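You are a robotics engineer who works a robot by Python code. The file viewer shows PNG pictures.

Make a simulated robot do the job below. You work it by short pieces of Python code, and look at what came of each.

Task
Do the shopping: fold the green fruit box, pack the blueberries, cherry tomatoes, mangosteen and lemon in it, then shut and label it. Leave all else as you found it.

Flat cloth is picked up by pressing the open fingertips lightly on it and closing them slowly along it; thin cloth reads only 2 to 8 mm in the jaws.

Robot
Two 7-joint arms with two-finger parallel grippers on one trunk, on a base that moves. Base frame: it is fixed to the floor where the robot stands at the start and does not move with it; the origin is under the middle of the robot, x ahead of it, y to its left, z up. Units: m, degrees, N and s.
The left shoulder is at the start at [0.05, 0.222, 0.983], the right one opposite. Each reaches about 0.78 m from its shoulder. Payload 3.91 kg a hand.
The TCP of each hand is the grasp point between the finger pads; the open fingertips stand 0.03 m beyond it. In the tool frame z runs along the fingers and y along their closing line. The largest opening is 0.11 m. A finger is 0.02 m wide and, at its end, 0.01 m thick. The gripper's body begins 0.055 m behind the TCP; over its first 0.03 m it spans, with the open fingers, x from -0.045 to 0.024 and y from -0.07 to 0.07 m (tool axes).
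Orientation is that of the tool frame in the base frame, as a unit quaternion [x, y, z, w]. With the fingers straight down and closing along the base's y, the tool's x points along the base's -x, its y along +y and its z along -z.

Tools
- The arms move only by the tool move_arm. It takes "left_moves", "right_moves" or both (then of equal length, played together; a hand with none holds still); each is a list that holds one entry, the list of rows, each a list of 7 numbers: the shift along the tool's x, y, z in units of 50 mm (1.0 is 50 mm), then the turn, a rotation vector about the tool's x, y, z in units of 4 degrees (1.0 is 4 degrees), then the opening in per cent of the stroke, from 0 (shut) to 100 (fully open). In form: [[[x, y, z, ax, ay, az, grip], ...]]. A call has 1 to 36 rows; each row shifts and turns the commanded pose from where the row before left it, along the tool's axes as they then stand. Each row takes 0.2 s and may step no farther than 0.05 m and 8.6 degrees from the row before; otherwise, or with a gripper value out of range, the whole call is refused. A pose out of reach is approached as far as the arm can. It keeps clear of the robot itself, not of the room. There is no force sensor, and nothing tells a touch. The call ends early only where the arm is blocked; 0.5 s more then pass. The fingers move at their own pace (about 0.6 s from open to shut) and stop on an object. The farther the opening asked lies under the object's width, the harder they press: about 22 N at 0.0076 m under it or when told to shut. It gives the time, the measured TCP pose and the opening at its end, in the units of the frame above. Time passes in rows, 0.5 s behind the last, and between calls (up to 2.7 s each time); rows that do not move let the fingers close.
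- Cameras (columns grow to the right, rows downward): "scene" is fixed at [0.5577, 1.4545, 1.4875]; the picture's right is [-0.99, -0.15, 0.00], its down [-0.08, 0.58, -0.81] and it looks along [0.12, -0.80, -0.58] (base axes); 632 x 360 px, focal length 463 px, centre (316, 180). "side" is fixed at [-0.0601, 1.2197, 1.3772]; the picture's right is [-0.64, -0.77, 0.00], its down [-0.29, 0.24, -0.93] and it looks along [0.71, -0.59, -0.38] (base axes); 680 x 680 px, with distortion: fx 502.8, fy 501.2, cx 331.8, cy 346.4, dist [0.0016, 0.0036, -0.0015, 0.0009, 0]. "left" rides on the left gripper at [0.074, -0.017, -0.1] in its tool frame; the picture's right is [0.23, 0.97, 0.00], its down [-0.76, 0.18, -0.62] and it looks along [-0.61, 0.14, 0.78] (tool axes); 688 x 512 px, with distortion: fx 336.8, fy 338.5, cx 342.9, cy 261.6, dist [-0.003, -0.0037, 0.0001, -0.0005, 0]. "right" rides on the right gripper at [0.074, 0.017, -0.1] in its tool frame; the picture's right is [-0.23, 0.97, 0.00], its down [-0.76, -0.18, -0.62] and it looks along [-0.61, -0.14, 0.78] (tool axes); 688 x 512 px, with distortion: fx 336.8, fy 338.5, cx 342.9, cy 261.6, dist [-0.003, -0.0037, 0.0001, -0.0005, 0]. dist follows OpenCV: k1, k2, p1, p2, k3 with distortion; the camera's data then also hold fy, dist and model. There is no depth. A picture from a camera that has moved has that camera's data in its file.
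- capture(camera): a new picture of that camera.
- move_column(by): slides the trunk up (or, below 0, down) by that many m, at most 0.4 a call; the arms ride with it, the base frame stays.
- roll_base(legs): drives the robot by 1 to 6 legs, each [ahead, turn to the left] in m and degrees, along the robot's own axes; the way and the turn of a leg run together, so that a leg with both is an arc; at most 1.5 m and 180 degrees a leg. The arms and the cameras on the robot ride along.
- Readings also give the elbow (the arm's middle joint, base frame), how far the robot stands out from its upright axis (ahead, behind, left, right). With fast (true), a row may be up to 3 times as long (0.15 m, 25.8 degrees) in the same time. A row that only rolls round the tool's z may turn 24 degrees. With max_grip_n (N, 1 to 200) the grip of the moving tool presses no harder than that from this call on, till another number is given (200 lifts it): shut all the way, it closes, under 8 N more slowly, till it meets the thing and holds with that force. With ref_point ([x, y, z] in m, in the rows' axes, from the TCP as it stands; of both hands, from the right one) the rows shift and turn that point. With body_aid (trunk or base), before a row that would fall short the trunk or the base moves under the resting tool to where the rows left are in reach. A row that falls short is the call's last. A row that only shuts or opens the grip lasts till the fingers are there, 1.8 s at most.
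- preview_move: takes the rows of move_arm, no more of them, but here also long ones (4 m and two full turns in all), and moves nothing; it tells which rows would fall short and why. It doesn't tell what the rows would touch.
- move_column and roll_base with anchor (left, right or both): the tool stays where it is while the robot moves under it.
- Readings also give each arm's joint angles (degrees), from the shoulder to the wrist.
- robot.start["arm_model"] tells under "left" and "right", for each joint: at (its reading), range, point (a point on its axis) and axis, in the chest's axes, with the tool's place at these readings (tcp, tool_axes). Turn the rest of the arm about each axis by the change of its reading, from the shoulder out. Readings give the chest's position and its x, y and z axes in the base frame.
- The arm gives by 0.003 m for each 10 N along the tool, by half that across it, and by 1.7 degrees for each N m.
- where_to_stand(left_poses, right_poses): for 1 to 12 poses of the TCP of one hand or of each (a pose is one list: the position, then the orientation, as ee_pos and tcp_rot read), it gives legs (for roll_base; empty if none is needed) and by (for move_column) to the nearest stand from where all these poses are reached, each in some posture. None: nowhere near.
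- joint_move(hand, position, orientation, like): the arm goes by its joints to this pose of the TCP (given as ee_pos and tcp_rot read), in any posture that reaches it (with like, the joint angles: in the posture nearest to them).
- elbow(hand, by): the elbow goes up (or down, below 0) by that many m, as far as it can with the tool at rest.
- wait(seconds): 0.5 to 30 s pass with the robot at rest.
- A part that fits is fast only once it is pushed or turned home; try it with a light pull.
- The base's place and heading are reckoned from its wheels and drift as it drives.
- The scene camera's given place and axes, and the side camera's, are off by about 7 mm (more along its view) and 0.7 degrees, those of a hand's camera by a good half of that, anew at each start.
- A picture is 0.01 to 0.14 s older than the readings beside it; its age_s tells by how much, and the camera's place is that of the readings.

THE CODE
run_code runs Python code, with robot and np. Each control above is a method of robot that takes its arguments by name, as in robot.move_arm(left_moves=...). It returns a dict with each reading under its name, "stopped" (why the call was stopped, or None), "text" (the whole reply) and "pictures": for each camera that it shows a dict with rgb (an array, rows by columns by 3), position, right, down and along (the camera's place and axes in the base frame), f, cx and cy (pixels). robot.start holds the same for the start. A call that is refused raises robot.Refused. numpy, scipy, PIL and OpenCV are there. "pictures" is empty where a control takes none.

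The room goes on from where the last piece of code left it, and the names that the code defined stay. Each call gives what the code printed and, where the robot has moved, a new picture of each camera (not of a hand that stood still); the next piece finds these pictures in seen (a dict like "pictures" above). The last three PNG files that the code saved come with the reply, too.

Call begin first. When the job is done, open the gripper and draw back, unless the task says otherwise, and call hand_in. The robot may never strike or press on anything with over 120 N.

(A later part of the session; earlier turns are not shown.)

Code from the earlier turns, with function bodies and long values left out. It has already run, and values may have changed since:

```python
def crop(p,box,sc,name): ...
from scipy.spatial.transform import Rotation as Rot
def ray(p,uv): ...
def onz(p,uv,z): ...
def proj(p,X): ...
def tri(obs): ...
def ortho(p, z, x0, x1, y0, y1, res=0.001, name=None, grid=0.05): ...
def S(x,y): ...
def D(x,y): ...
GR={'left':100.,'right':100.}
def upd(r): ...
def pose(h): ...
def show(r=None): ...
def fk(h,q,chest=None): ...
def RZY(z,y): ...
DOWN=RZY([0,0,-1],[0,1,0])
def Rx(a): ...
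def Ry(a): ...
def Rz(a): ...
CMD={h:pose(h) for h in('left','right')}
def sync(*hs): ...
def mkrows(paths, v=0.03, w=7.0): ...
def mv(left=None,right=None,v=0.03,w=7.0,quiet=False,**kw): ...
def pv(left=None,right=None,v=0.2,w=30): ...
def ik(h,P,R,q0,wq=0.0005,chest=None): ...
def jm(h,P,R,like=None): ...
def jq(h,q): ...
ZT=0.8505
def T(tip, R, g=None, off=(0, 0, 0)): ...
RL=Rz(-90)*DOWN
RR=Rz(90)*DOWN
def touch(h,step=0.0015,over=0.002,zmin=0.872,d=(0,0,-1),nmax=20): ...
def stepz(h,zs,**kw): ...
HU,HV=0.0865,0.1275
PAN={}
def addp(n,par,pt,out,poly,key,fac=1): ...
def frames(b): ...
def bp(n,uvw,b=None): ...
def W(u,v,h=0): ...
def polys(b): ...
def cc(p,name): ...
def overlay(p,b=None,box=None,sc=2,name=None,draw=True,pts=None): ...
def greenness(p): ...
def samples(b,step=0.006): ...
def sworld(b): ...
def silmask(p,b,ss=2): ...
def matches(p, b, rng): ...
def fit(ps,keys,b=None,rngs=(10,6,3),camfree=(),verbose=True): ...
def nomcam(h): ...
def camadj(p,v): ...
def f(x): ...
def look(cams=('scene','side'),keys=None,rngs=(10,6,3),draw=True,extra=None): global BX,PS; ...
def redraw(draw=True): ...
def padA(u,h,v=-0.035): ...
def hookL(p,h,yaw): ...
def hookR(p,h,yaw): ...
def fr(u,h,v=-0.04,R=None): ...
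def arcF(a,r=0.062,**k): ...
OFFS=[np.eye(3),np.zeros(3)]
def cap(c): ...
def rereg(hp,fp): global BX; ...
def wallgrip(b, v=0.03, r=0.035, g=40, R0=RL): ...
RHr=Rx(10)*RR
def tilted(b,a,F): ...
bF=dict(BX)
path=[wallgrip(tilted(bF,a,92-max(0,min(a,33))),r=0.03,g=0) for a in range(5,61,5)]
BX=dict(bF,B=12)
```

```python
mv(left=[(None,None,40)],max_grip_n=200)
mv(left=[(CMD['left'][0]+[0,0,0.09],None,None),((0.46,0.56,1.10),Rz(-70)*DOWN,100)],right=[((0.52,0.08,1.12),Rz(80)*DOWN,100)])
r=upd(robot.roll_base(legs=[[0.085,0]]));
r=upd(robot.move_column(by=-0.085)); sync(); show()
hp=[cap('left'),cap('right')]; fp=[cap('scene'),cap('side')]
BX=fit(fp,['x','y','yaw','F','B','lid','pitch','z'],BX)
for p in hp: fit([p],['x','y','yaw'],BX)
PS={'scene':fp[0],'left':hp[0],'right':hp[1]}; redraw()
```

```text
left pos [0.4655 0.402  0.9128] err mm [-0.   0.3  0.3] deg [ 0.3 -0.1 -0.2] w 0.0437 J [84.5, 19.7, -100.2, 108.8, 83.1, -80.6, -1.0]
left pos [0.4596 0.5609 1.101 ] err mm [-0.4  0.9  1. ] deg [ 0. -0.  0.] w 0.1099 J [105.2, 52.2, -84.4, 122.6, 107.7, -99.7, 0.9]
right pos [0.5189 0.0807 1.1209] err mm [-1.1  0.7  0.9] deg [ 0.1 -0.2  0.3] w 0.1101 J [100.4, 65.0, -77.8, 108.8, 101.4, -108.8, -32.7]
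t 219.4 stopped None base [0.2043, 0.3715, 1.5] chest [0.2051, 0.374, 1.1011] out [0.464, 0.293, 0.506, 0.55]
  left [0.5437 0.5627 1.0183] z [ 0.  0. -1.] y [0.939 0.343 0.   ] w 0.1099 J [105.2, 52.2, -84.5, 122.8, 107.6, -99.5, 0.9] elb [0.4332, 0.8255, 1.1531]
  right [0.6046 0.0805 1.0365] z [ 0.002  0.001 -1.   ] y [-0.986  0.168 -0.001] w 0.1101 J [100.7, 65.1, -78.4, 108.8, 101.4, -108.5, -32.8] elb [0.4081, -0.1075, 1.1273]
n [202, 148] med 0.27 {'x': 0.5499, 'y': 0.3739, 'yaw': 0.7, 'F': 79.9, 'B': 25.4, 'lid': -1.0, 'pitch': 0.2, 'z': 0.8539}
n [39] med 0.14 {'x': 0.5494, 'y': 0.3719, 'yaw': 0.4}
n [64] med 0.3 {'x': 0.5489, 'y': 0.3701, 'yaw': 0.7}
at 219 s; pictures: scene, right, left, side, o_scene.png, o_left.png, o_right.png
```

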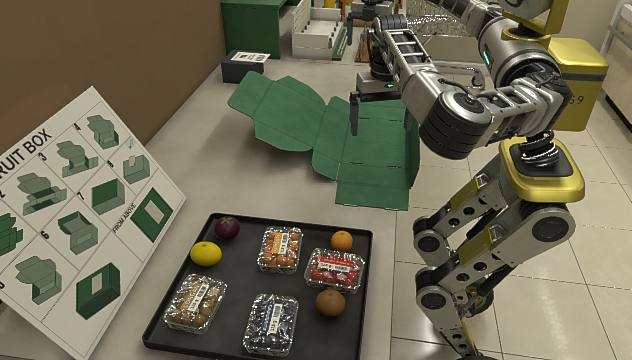

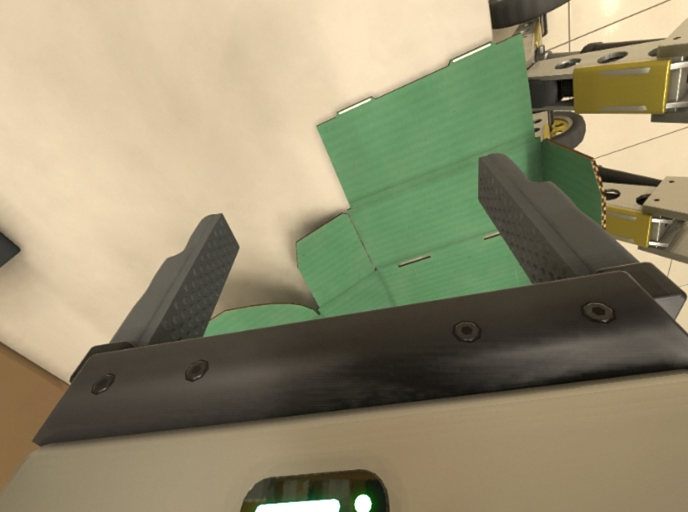

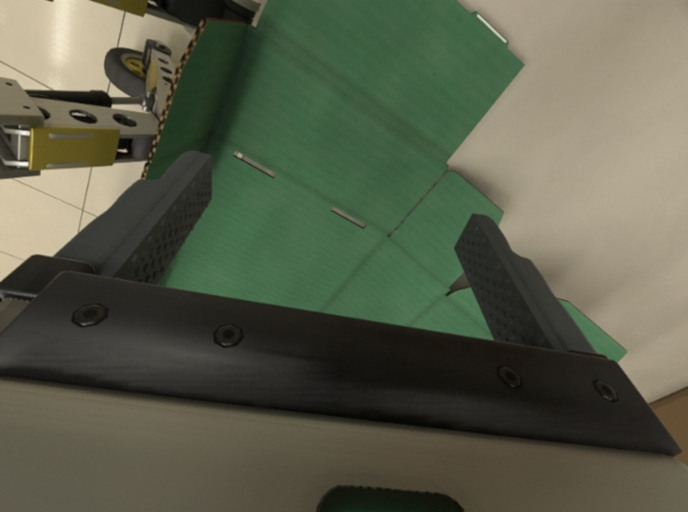

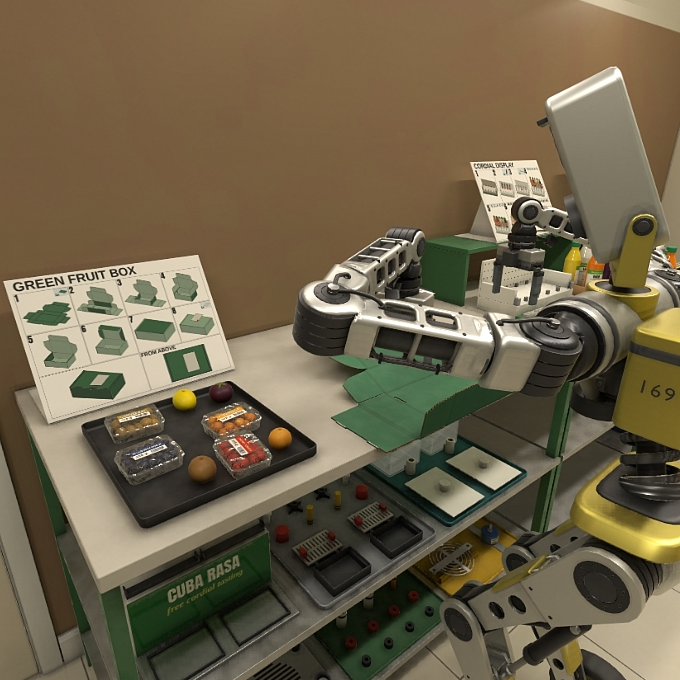

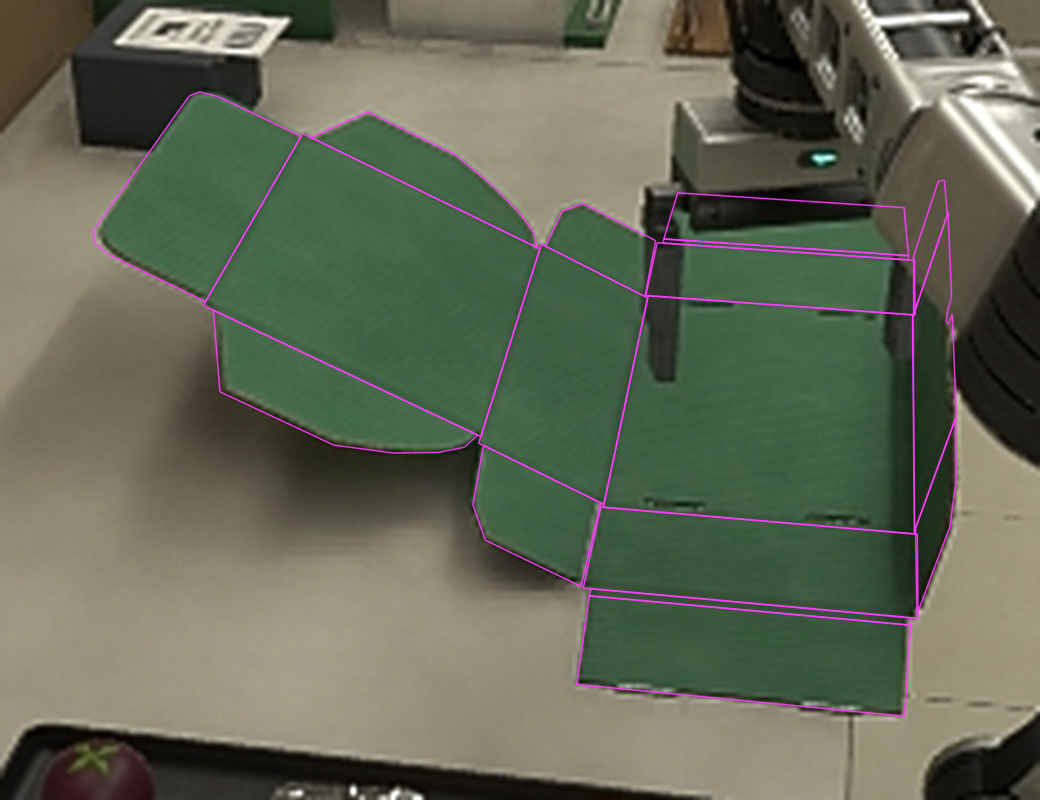

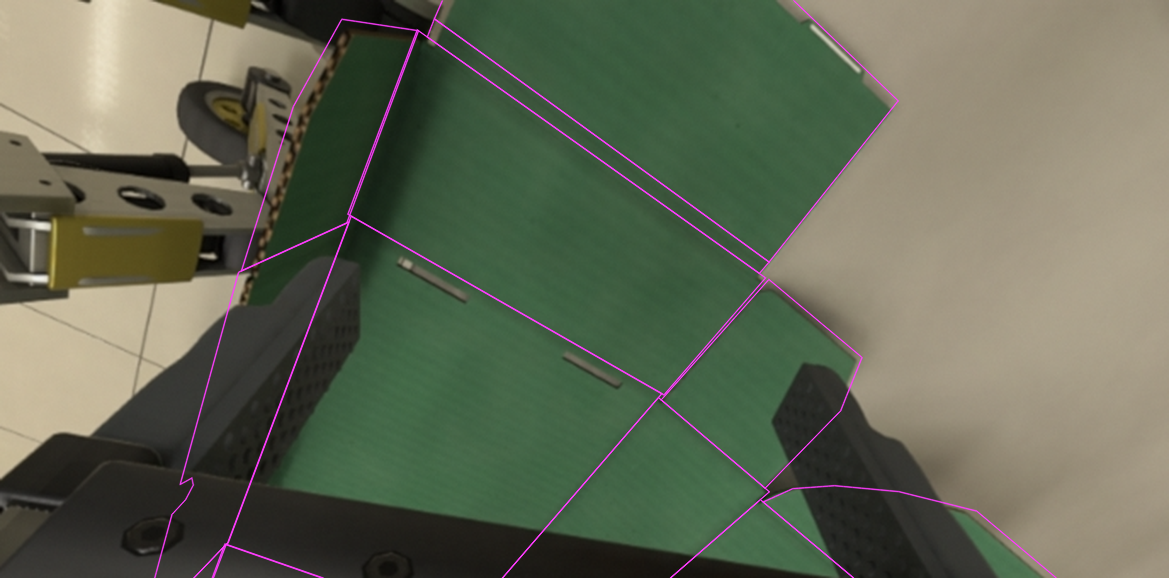

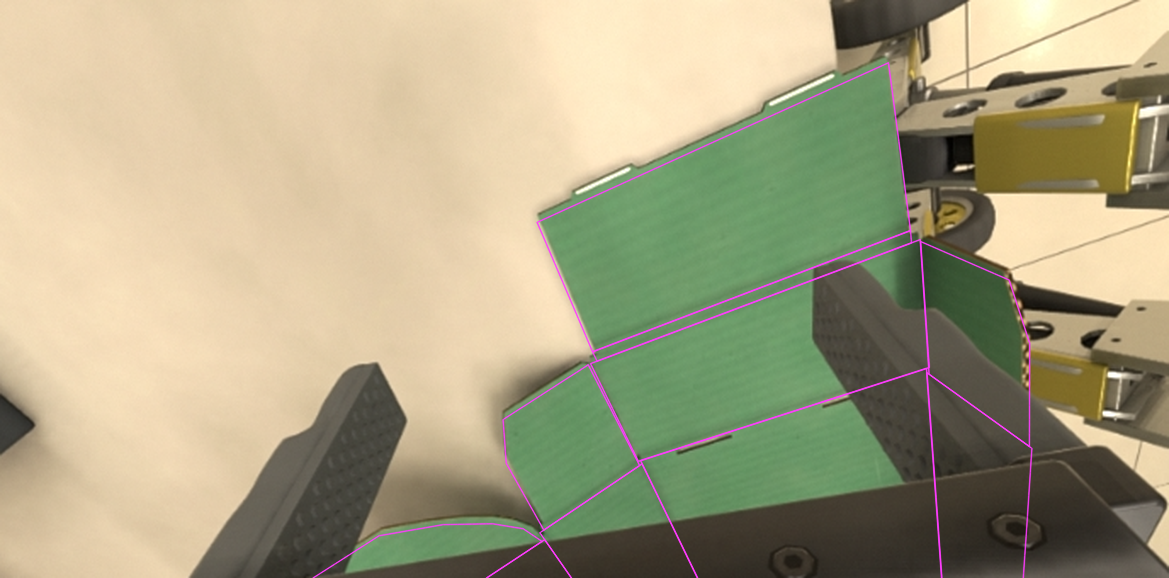

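```python
OFFS[1]=OFFS[1]+np.array([-0.0008,-0.003,0]); BX.update(x=0.549,y=0.371,z=0.8522,pitch=0,F=81)
TH=0.0027
def boxpts(x0,x1,y0,y1,z0,z1,st=0.005):
    g=[np.linspace(a,b,max(2,int(np.ceil((b-a)/st))+1)) for a,b in((x0,x1),(y0,y1),(z0,z1))]
    X=np.stack(np.meshgrid(*g,indexing='ij'),-1).reshape(-1,3)
    m=np.isclose(X[:,0],x0)|np.isclose(X[:,0],x1)|np.isclose(X[:,1],y0)|np.isclose(X[:,1],y1)|np.isclose(X[:,2],z0)|np.isclose(X[:,2],z1)
    return X[m]
def fingerpts(g,st=0.003):
    w=0.055*g/100; a=np.vstack([boxpts(-0.0095,0.0095,w,w+0.009,0.004,0.0295,st),boxpts(-0.01,0.01,w,w+0.0135,-0.02,0.004,st),boxpts(-0.01,0.01,w,w+0.016,-0.055,-0.02,st)])
    return np.vstack([a,a*[1,-1,1]])
def bodypts(h):
    sg=1 if h=='right' else -1
    return {'body':np.vstack([boxpts(-0.026,0.026,-0.07,0.07,-0.105,-0.055),boxpts(-0.046,-0.02,-0.022,0.022,-0.10,-0.055)]),
            'wrist':boxpts(-0.04,0.04,-0.04,0.04,-0.23,-0.105,0.008),'cam':boxpts(0.055,0.10,0.017*sg-0.02,0.017*sg+0.02,-0.135,-0.088,0.006)}
BODY={h:bodypts(h) for h in('left','right')}
def inpoly(poly,Q):
    x,y=Q[:,0],Q[:,1];c=np.zeros(len(Q),bool);n=len(poly)
    for i in range(n):
        x0,y0=poly[i,:2];x1,y1=poly[(i+1)%n,:2]
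        if y0!=y1: c^=((y0>y)!=(y1>y))&(x<(x1-x0)*(y-y0)/(y1-y0)+x0)
    return c
def pdist(poly,Q):
    d=np.full(len(Q),9.)
    for i in range(len(poly)):
        a,b=poly[i,:2],poly[(i+1)%len(poly),:2];t=np.clip((Q[:,:2]-a)@(b-a)/((b-a)@(b-a)),0,1);d=np.minimum(d,np.linalg.norm(Q[:,:2]-a-t[:,None]*(b-a),axis=1))
    d[inpoly(poly,Q)]=0; return np.hypot(d,np.maximum(np.abs(Q[:,2]+TH/2)-TH/2,0))
def clear(h,wp,b,thr=0.012,skip=(),fing=True):
    P,R,g=wp[0],wp[1],wp[2] if wp[2] is not None else GR[h]; Fs=frames(b);out=[]
    parts=dict(BODY[h]); 
    if fing: parts['finger']=fingerpts(g,0.004)
    for k,X in parts.items():
        Xw=R.apply(X)+P; m=Xw[:,0]>0.487
        if m.any() and Xw[m,2].min()-ZT<thr: out.append('%s-table %.0f'%(k,(Xw[m,2].min()-ZT)*1000))
        for n,M in Fs.items():
            if (k,n) in skip or n in('tL','tR'): continue
            Q=(Xw-M[:3,3])@M[:3,:3]
            if np.abs(Q[:,2]).min()>thr+TH: continue
            d=pdist(PAN[n]['poly'],Q).min()
            if d<thr: out.append('%s-%s %.0f'%(k,n,d*1000))
    return out
def push(b,panels,uv,R,g=0,side=-1,gap=0.0):
    # fingers touch the panel's outer (side=-1) or inner (+1) face; the tip's middle is over uv
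    M=frames(b)[panels[0]];n=M[:3,2];P=M[:3,:3]@np.array([uv[0],uv[1],0])+M[:3,3]-R.apply([0,0,0.03])
    Q=(R.apply(fingerpts(g))+P-M[:3,3])@M[:3,:3];m=np.zeros(len(Q),bool)
    for k in panels: m|=inpoly(PAN[k]['poly'],Q)
    d=(-TH-gap-Q[m,2].max()) if side<0 else (gap-Q[m,2].min())
    return (P+n*d,R,g)
Rh=Rz(BX['yaw'])*DOWN
mv(left=[T(W(-0.02,0.04,0.11),Rh,100),T(W(-0.02,0.04,0.004),Rh,100)])
mv(left=[T(W(-0.02,0.04,-0.005),Rh,100)],v=0.004)
R3=Rz(BX['yaw'])*Rx(55)*RR
def lidpush(a,gap=0,R=None,v=-0.15): return push(dict(BX,B=a,lid=0),['lid','dR'],(HU+0.15,v),R or R3,gap=gap)
for a in(25,40,60,90,100,120,140):
    w=lidpush(a,0.004 if a==25 else 0); print(a,w[0],clear('right',w,dict(BX,B=a,lid=0)),clear('left',CMD['left']+(100,),dict(BX,B=a,lid=0)))
w0=lidpush(25,0.006); pre=(w0[0]+[0,-0.06,0.005],R3,0)
r=pv(right=[(pre[0]+[-0.02,0,0.06],Rx(35)*RR,0),pre,w0]+[lidpush(a) for a in range(30,141,10)])
```

```text
left pos [0.5286 0.4117 0.8852] err mm [ 0.1  0.9 -1. ] deg [ 0.1  0.2 -0.3] w 0.1099 J [98.8, 21.2, -103.0, 117.9, 92.9, -77.6, 94.2]
left pos [0.5269 0.4115 0.8823] err mm [-1.6  0.7  5.1] deg [ 0.   0.  -0.3] w 0.1097 J [98.4, 21.1, -103.3, 118.0, 92.2, -77.4, 94.5]
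25 [0.7933 0.1994 0.8903] ['cam-table 8', 'finger-dR 3'] ['finger-table -3', 'finger-base 0']
40 [0.779  0.1992 0.9342] ['finger-dR 0'] ['finger-table -3', 'finger-base 0']
60 [0.7429 0.1987 0.9818] ['body-dR 11', 'finger-dR 0'] ['finger-table -3', 'finger-base 0']
90 [0.6563 0.1977 1.0194] ['finger-dR 0'] ['finger-table -3', 'finger-base 0']
100 [0.6262 0.1973 1.0197] ['finger-dR 0'] ['finger-table -3', 'finger-base 0']
120 [0.5749 0.1967 1.0064] ['finger-dR 0'] ['body-lid 0', 'body-dL 9', 'wrist-lid 0', 'wrist-tuck 0', 'finger-table -3', 'finger-base 0']
140 [0.5318 0.1962 0.9767] ['finger-dR 0'] ['body-lid 0', 'body-dL 7', 'wrist-lid 3', 'cam-lid 0', 'cam-tuck 1', 'finger-table -3', 'finger-base 0', 'finger-lid 1', 'finger-dL 7']
every row is in reach
at 224 s; pictures: scene, left, side
```

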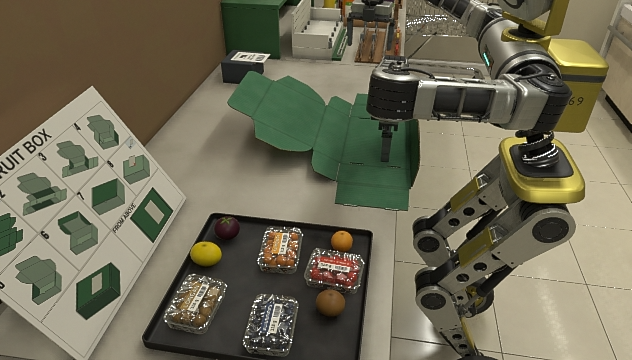

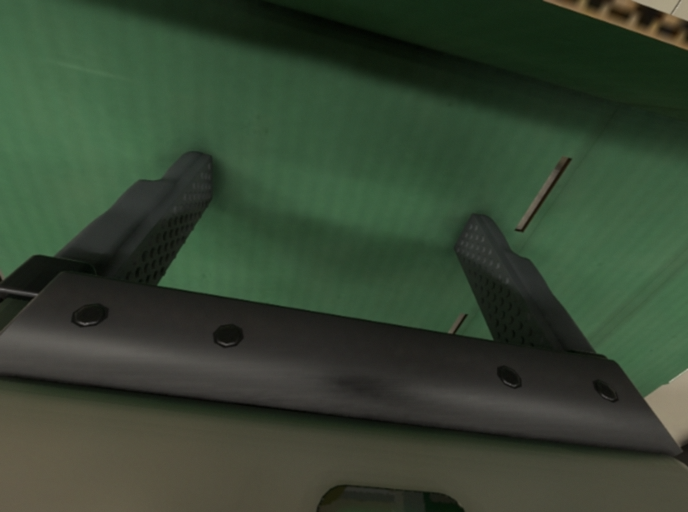

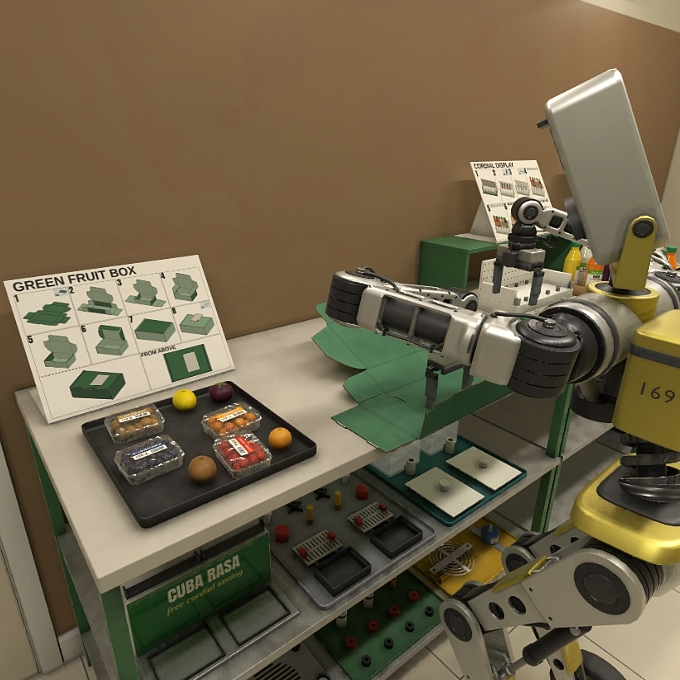

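```python
R3=Rz(BX['yaw'])*Rx(50)*RR
def lidpush(a,gap=0,R=None,v=-0.158): return push(dict(BX,B=a,lid=0),['lid','dR'],(HU+0.155,v),R or R3,gap=gap)
w0=lidpush(25,0.006); pre=(w0[0]+[0,-0.05,0.0],R3,0); print(clear('right',w0,BX),clear('right',pre,BX),clear('right',lidpush(60),dict(BX,B=60)))
mv(right=[(pre[0]+[-0.02,0,0.07],Rx(35)*RR,0),pre],v=0.025)
mv(right=[w0],v=0.012)
mv(right=[lidpush(a) for a in range(30,91,6)],v=0.012)
BX['B']=88
look(('scene','right'),['x','y','yaw','B','lid','dR'],rngs=(14,8,4,3))
```

```text
['finger-dR 4'] [] ['finger-dR 0']
right pos [0.7977 0.1437 0.894 ] err mm [-0.3  0.7 -0.4] deg [-0.5 -0.1  0.2] w 0.0001 J [73.2, 34.1, -65.7, 37.3, 119.6, -87.5, -91.0]
right pos [0.798  0.1947 0.8921] err mm [ 0.   1.7 -2.3] deg [-0.5 -0.1  0.2] w 0.0001 J [73.0, 33.0, -68.5, 45.2, 120.7, -81.1, -84.4]
right pos [0.6526 0.1914 1.0258] err mm [-1.3  0.1 -0.7] deg [-0.1 -0.2 -0.1] w 0.0001 J [76.1, 62.6, -63.1, 98.8, 126.1, -75.2, -54.8]
n [203, 166] med 1.07 {'x': 0.5479, 'y': 0.3863, 'yaw': 0.6, 'B': 92.7, 'lid': -7.7, 'dR': 0.5}
at 233 s; pictures: scene, right, side, o_scene.png, o_right.png
```

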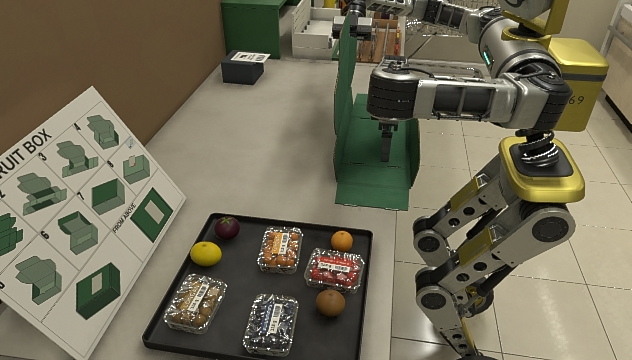

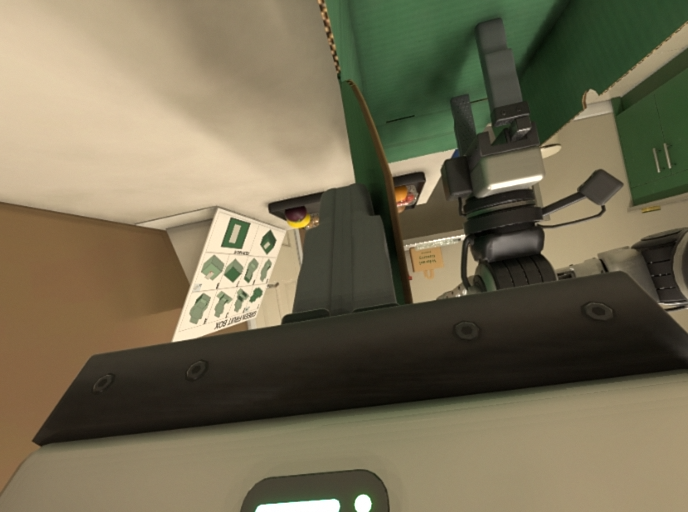

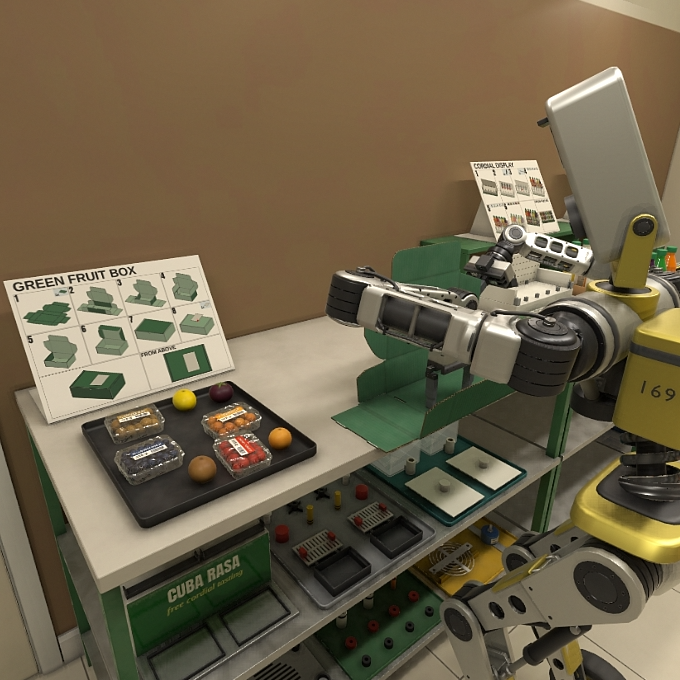

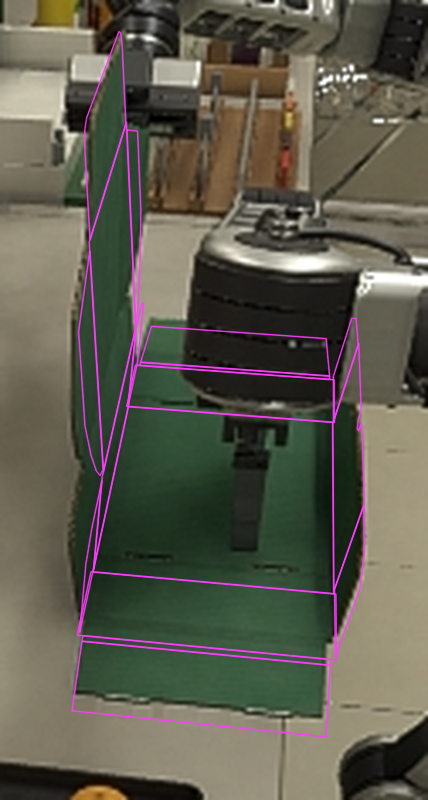

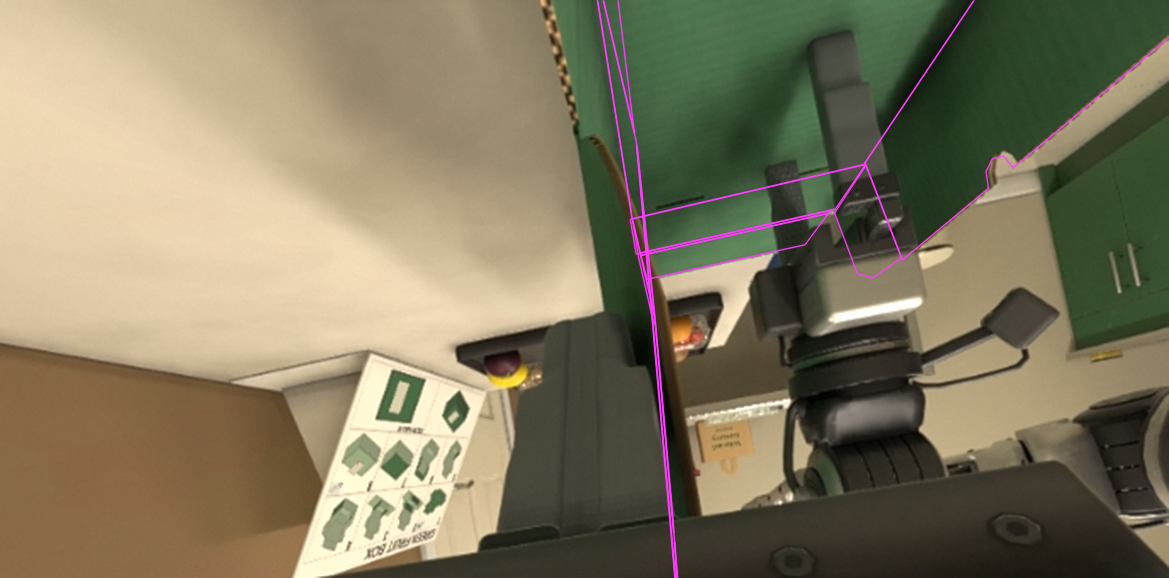

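```python
BX.update(x=0.549,y=0.371,B=84,lid=0,dR=5)
look(('scene','side'),['x','y','yaw','B','lid','dR'],rngs=(8,4,3))
mv(right=[lidpush(a) for a in range(80,44,-7)],v=0.015)
RLb=Rz(BX['yaw'])*RL
mv(left=[T(W(-0.02,0.05,0.10),Rh,100),T(W(-0.01,0.245,0.11),Rz(-45)*DOWN,100),T(W(0.015,0.25,0.06),RLb,100),T(W(0.015,0.25,0.004),RLb,100)])
mv(left=[T(W(0.015,0.25,-0.007),RLb,100)],v=0.004)
BX.update(B=50,dR=0)
look(('scene','side'),['x','y','yaw','B','lid','dR'],rngs=(14,8,4,3))
for a in(90,110,130,142): print(a,clear('right',lidpush(a),dict(BX,B=a,lid=0)),clear('left',CMD['left']+(100,),dict(BX,B=a,lid=0),thr=0.025,fing=False))
```

```text
n [273, 215] med 0.49 {'x': 0.5504, 'y': 0.369, 'yaw': 0.8, 'B': 80.8, 'lid': 8.8, 'dR': 15.0}
right pos [0.7757 0.1933 0.9525] err mm [ 0.1  2.2 -1.9] deg [ 0.  -0.   0.1] w 0.0001 J [75.0, 40.2, -65.7, 59.2, 120.7, -81.7, -74.5]
left pos [0.5613 0.6181 0.8839] err mm [-0.6 -1.1 -2.3] deg [0.1 0.2 0. ] w 0.1097 J [90.9, 62.2, -97.0, 122.7, 87.2, -84.7, -30.1]
left pos [0.5613 0.6199 0.8822] err mm [-0.6  0.7  7. ] deg [0.2 0.  0. ] w 0.1096 J [90.4, 62.3, -96.9, 122.6, 86.7, -84.4, -30.3]
n [192, 151] med 0.49 {'x': 0.5499, 'y': 0.3707, 'yaw': 0.9, 'B': 43.8, 'lid': -0.9, 'dR': 2.4}
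90 ['finger-dR 2'] ['body-eBL 24']
110 ['finger-dR 2'] ['body-dL 24', 'wrist-dL 22']
130 ['finger-dR 2'] ['body-dL 16', 'wrist-dL 22']
142 ['finger-dR 2'] []
at 242 s; pictures: scene, right, left, side, o_scene.png, o_side.png
```

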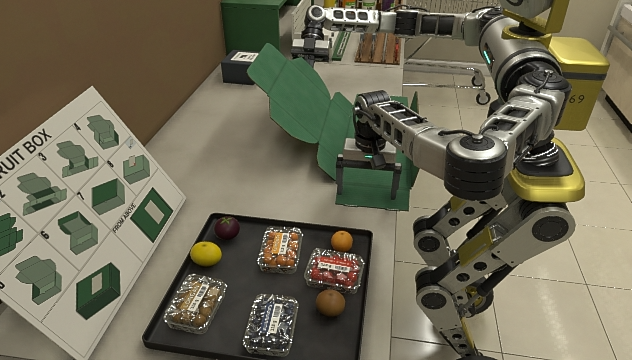

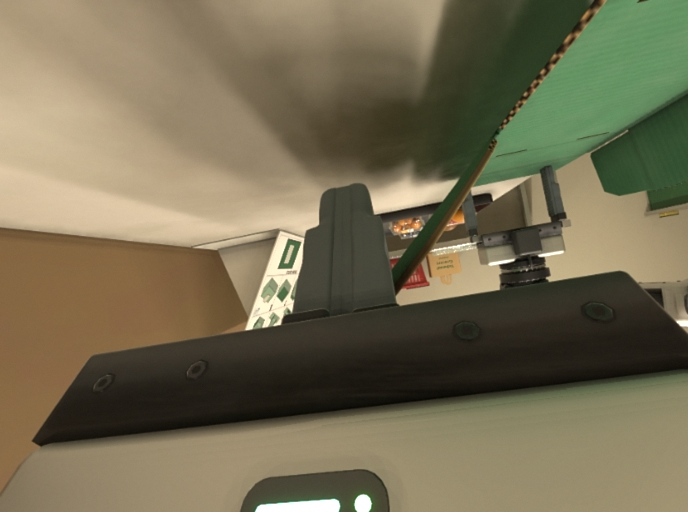

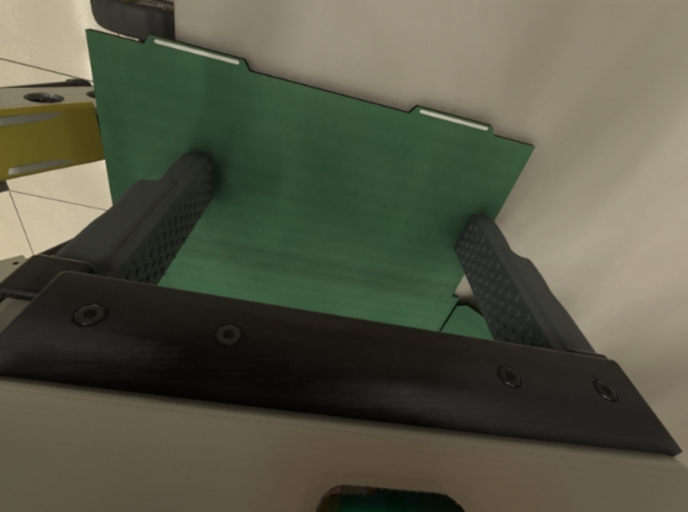

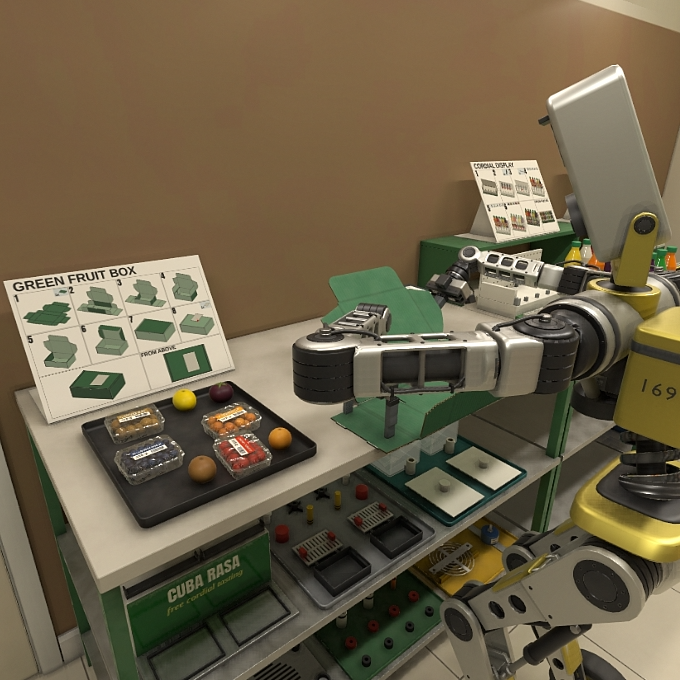

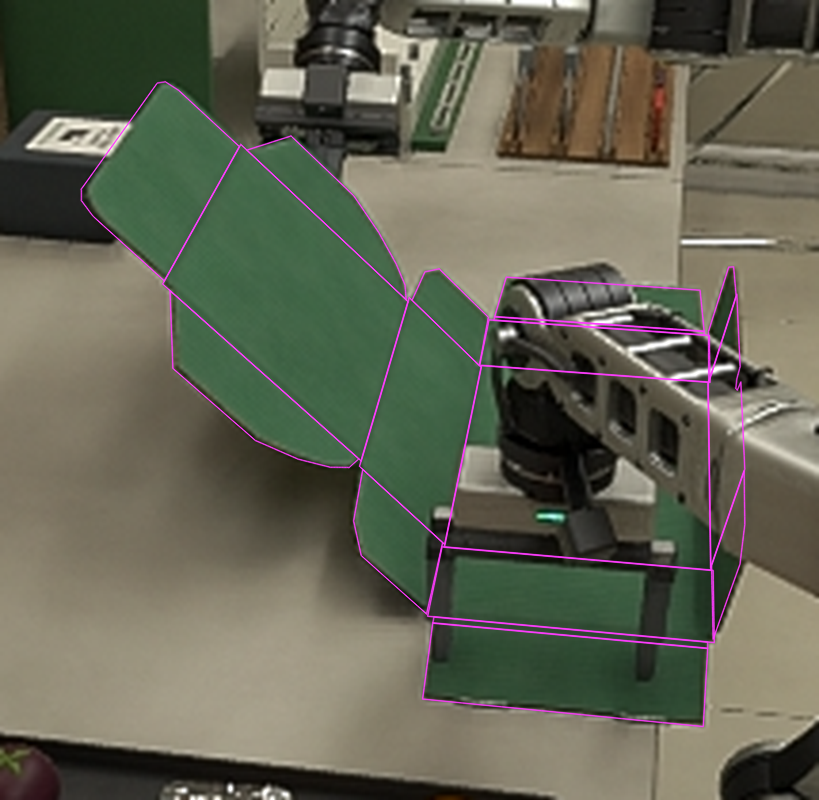

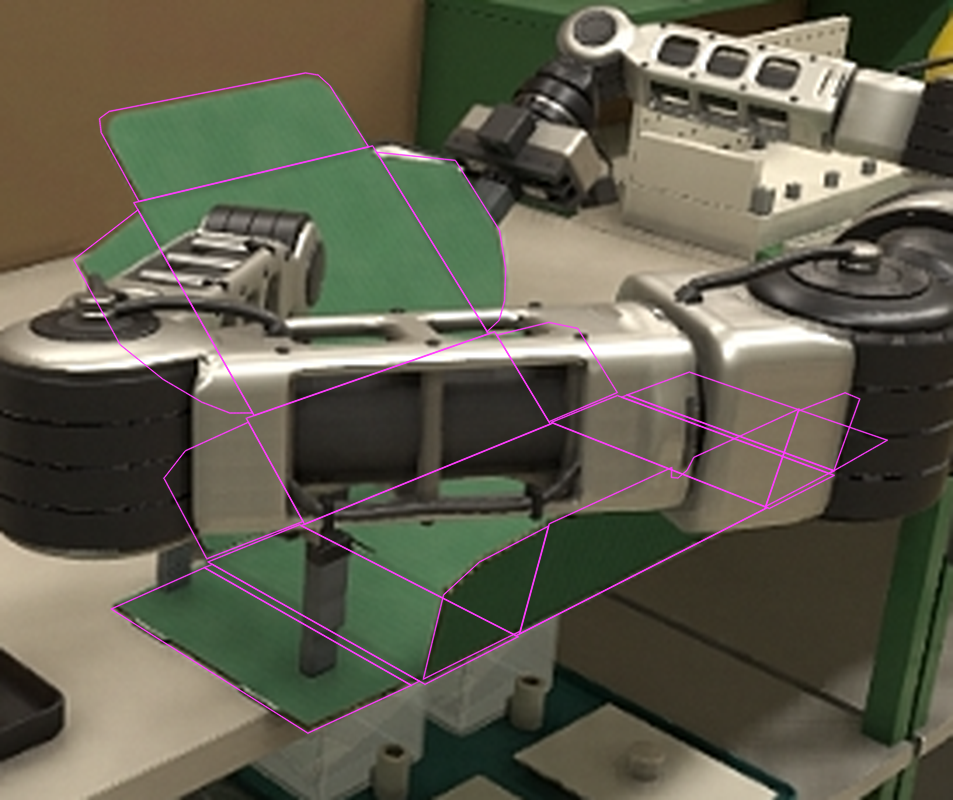

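```python
def ZX(z,x):
    z=np.array(z,float);z/=np.linalg.norm(z);x=np.array(x,float);x=x-z*(x@z);x/=np.linalg.norm(x)
    return Rot.from_matrix(np.stack([x,np.cross(z,x),z],1))
def slerp(Ra,Rb,t): return Ra*Rot.from_rotvec((Ra.inv()*Rb).as_rotvec()*t)
Rb=Rz(BX['yaw'])
R4=Rb*ZX((-0.55,0.55,-0.63),(1,-0.6,0)); R5=Rb*ZX((-0.15,0.55,-0.82),(0.6,-1,0))
def bpush(a,R,r=0.08,v=-0.085,gap=0): return push(dict(BX,B=a,lid=0,dR=0),['B','lid','dR','eBR'],(HU+r,v),R,gap=gap)
path=[lidpush(a) for a in range(50,86,7)]
Rm=Rb*ZX((-0.5,0.66,-0.55),(0.3,-0.6,-0.6))
morph=[bpush(85,slerp(R3,Rm,t),0.155-0.02*t,-0.158+0.02*t) for t in(0.33,0.67,1)]+[bpush(85,slerp(Rm,R4,t),0.135-0.055*t,-0.138+0.053*t) for t in(0.2,0.4,0.6,0.8,1)]
for w in morph: print(w[0],clear('right',w,dict(BX,B=85,lid=0,dR=0)))
sweep=[bpush(a,slerp(R4,R5,min(1,(a-85)/45))) for a in range(90,146,5)]
for a,w in zip(range(90,146,5),sweep): print(a,w[0],clear('right',w,dict(BX,B=a,lid=0,dR=0)))
r=pv(right=path+morph+sweep)
```

```text
[0.6715 0.1982 1.0174] ['finger-dR 0']
[0.6747 0.2061 1.0098] ['body-dR 10', 'finger-dR 0']
[0.6785 0.2147 1.0022] ['finger-dR 0']
[0.6783 0.226  0.9915] ['body-dR 11', 'finger-lid 9', 'finger-dR 0']
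[0.6779 0.2373 0.9809] ['body-dR 7', 'finger-lid 2', 'finger-dR 0']
[0.6772 0.2486 0.9704] ['body-dR 3', 'finger-lid 0', 'finger-dR 5']
[0.6762 0.2599 0.96  ] ['body-dR 2', 'finger-B 11', 'finger-lid 0', 'finger-dR 10']
[0.675  0.2711 0.9496] ['body-dR 6', 'finger-B 4', 'finger-lid 0']
90 [0.6669 0.2706 0.9518] ['body-dR 2', 'finger-B 4', 'finger-lid 0']
95 [0.6585 0.2702 0.9533] ['body-dR 0', 'finger-B 4', 'finger-lid 0']
100 [0.6499 0.2698 0.9542] ['body-dR 0', 'finger-B 4', 'finger-lid 0']
105 [0.6411 0.2696 0.9545] ['body-dR 0', 'finger-B 4', 'finger-lid 0']
110 [0.6323 0.2694 0.9539] ['body-dR 0', 'finger-B 4', 'finger-lid 0']
115 [0.6236 0.2694 0.9527] ['body-dR 0', 'finger-B 3', 'finger-lid 0']
120 [0.615  0.2694 0.9506] ['body-dR 0', 'finger-B 3', 'finger-lid 0']
125 [0.6066 0.2696 0.9479] ['body-dR 3', 'finger-B 2', 'finger-lid 0']
130 [0.5985 0.2699 0.9444] ['body-dR 7', 'finger-B 1', 'finger-lid 0']
135 [0.5923 0.2698 0.9398] ['finger-B 0', 'finger-lid 0']
140 [0.5871 0.2697 0.9353] ['finger-B 0', 'finger-lid 0']
145 [0.5823 0.2696 0.9304] ['finger-B 0', 'finger-lid 1']
every row is in reach
at 242 s; pictures: scene, side
```

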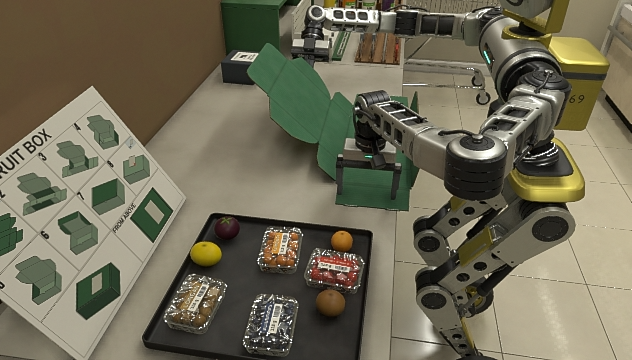

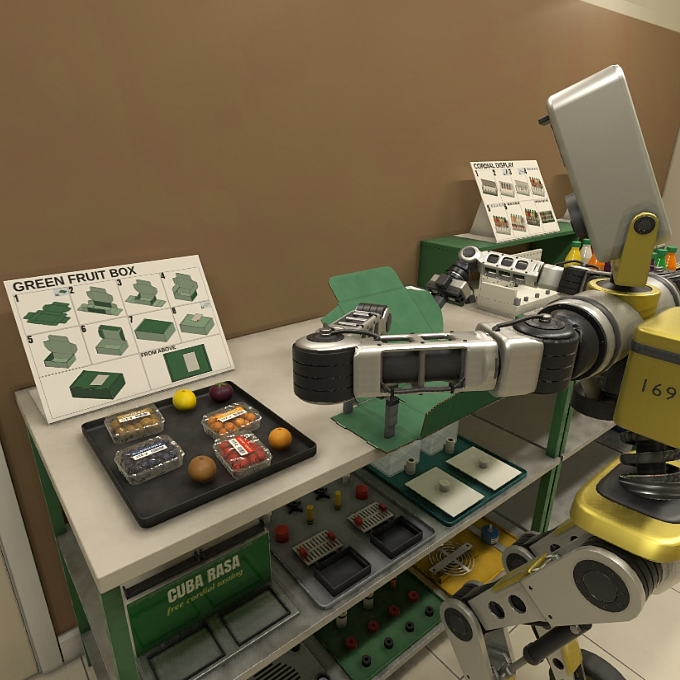

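```python
R4=Rb*ZX((-0.56,0.55,-0.62),(1,-0.15,0)); R5=Rb*ZX((-0.3,0.55,-0.78),(1,-0.5,0))
morph=[bpush(85,slerp(R3,Rm,t),0.155-0.02*t,-0.158+0.02*t) for t in(0.33,0.67,1)]+[bpush(85,slerp(Rm,R4,t),0.135-0.057*t,-0.138+0.053*t) for t in(0.2,0.4,0.6,0.8,1)]
for w in morph: print(w[0],clear('right',w,dict(BX,B=85,lid=0,dR=0)))
def sw(a,gap=0): return bpush(a,slerp(R4,R5,np.clip((a-100)/40,0,1)),r=0.078,gap=gap)
sweep=[sw(a) for a in range(90,146,5)]
for a,w in zip(range(90,146,5),sweep): print(a,w[0],clear('right',w,dict(BX,B=a,lid=0,dR=0)))
r=pv(right=path+morph+sweep)
```

```text
[0.6715 0.1982 1.0174] ['finger-dR 0']
[0.6747 0.2061 1.0098] ['body-dR 10', 'finger-dR 0']
[0.6785 0.2147 1.0022] ['finger-dR 0']
[0.6787 0.226  0.9909] ['finger-lid 9', 'finger-dR 0']
[0.6783 0.2373 0.9798] ['body-dR 11', 'finger-lid 3', 'finger-dR 0']
[0.6772 0.2486 0.9689] ['body-dR 9', 'finger-lid 0', 'finger-dR 3']
[0.6753 0.2599 0.9581] ['body-dR 9', 'finger-B 10', 'finger-lid 0', 'finger-dR 9']
[0.6727 0.2711 0.9475] ['body-dR 10', 'finger-B 0', 'finger-lid 0']
90 [0.666  0.271  0.9488] ['finger-B 0', 'finger-lid 0']
95 [0.6592 0.2709 0.9495] ['finger-B 0', 'finger-lid 0']
100 [0.6522 0.2708 0.9496] ['finger-B 0', 'finger-lid 0']
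105 [0.6447 0.2704 0.9497] ['finger-B 1', 'finger-lid 0']
110 [0.637  0.2701 0.9493] ['finger-B 2', 'finger-lid 0']
115 [0.6294 0.2699 0.9482] ['finger-B 2', 'finger-lid 0']
120 [0.6217 0.2698 0.9465] ['finger-B 2', 'finger-lid 0']
125 [0.6142 0.2697 0.9441] ['finger-B 3', 'finger-lid 0']
130 [0.6069 0.2697 0.941 ] ['finger-B 3', 'finger-lid 0']
135 [0.5999 0.2697 0.9373] ['finger-B 2', 'finger-lid 0']
140 [0.5932 0.2698 0.9329] ['finger-B 2', 'finger-lid 0']
145 [0.588  0.2697 0.9273] ['finger-B 1', 'finger-lid 0']
every row is in reach
at 242 s; pictures: scene, side
```

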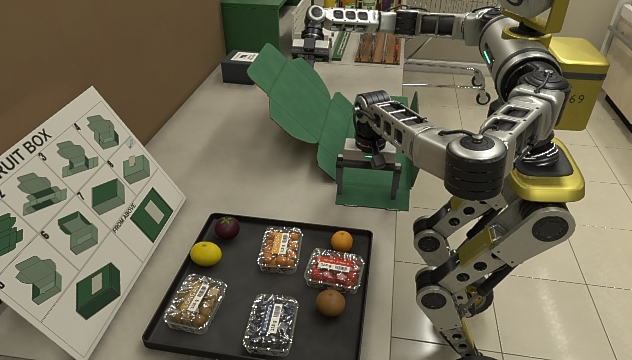

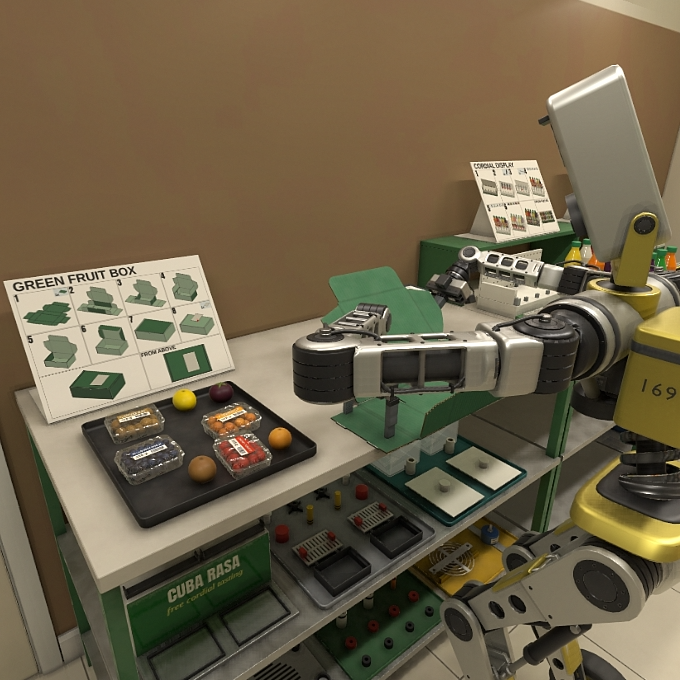

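```python
stepz('left',[0.873])
mv(right=path,v=0.012)
mv(right=morph,v=0.012,w=6)
BX.update(B=85,lid=0,dR=0)
look(('scene','side'),['x','y','yaw','B','lid','dR'],rngs=(10,6,4,3))
```

```text
0.873 [0.5613 0.6198 0.8822] [-0.6  0.6  9.2] 0.1096
right pos [0.6718 0.1925 1.0218] err mm [-0.1  0.9 -2.4] deg [-0.1 -0.1 -0. ] w 0.0001 J [75.4, 58.9, -62.1, 93.8, 124.6, -77.0, -56.1]
right pos [0.6738 0.2735 0.9435] err mm [ 1.1  2.4 -4. ] deg [ 0.  -0.2  0.3] w 0.0001 J [72.0, 26.6, -62.3, 61.3, 118.7, -107.8, -142.7]
n [233, 207] med 0.51 {'x': 0.5498, 'y': 0.3709, 'yaw': 0.8, 'B': 82.3, 'lid': 1.8, 'dR': 4.0}
at 250 s; pictures: scene, right, side, o_scene.png, o_side.png
```

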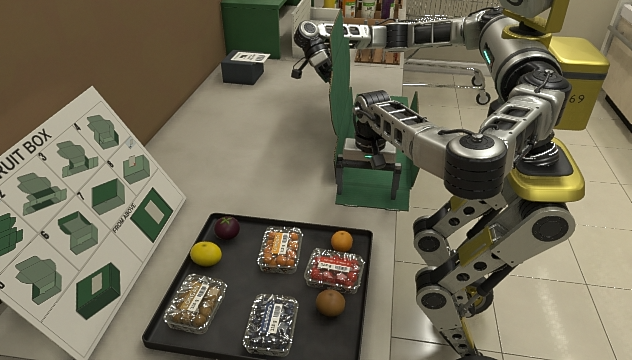

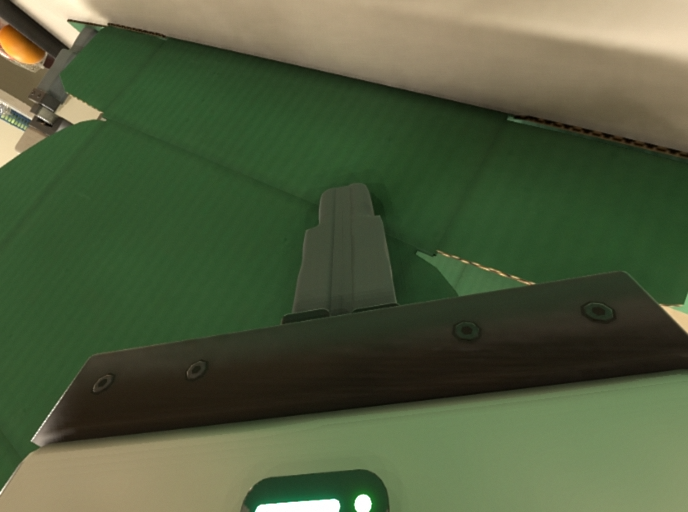

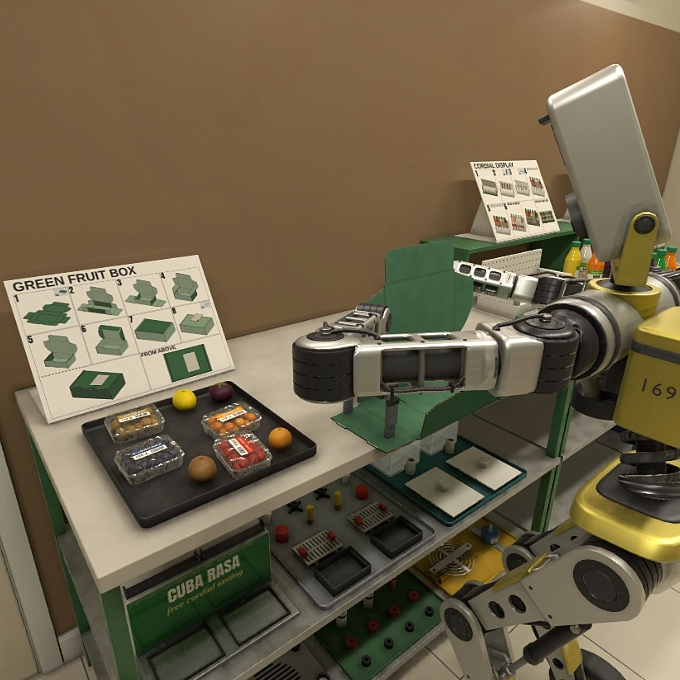

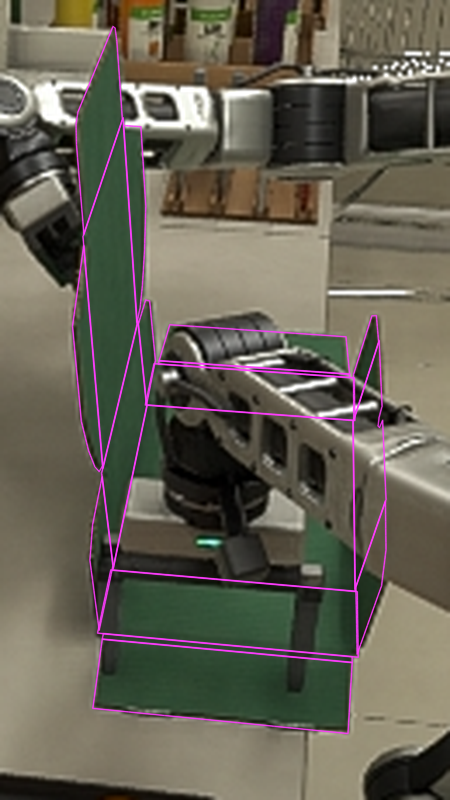

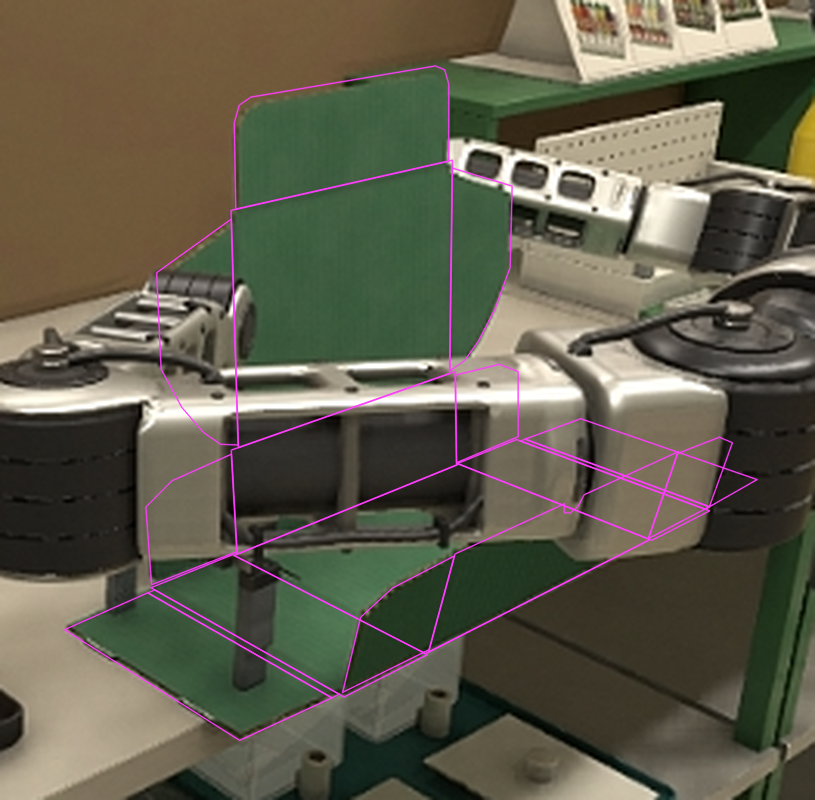

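```python
mv(right=[sw(a) for a in range(90,121,5)],v=0.012,w=6)
BX.update(B=118,lid=0,dR=0)
look(('scene','side'),['x','y','yaw','B','lid'],rngs=(14,8,4,3))
assert abs(BX['yaw']-0.8)<4
mv(right=[sw(a) for a in range(125,141,5)],v=0.012,w=6)
BX.update(B=138,lid=0,dR=0)
look(('scene','side'),['x','y','yaw','B','lid'],rngs=(14,8,4,3))
```

```text
right pos [0.6221 0.2719 0.9431] err mm [ 0.5  1.9 -3.4] deg [-0.1 -0.3 -0.1] w 0.0001 J [68.9, 40.1, -62.8, 89.0, 118.3, -94.0, -121.8]
n [222, 226] med 0.47 {'x': 0.5464, 'y': 0.3705, 'yaw': 0.0, 'B': 116.9, 'lid': -0.1}
right pos [0.5898 0.27   0.9328] err mm [ 1.4  0.9 -0.1] deg [-0.  -0.5 -0.2] w 0.0001 J [67.0, 47.6, -63.6, 105.0, 111.8, -84.8, -105.1]
n [190, 161] med 0.29 {'x': 0.5429, 'y': 0.3703, 'yaw': -0.7, 'B': 137.6, 'lid': -2.2}
at 254 s; pictures: scene, right, side, o_scene.png, o_side.png
```

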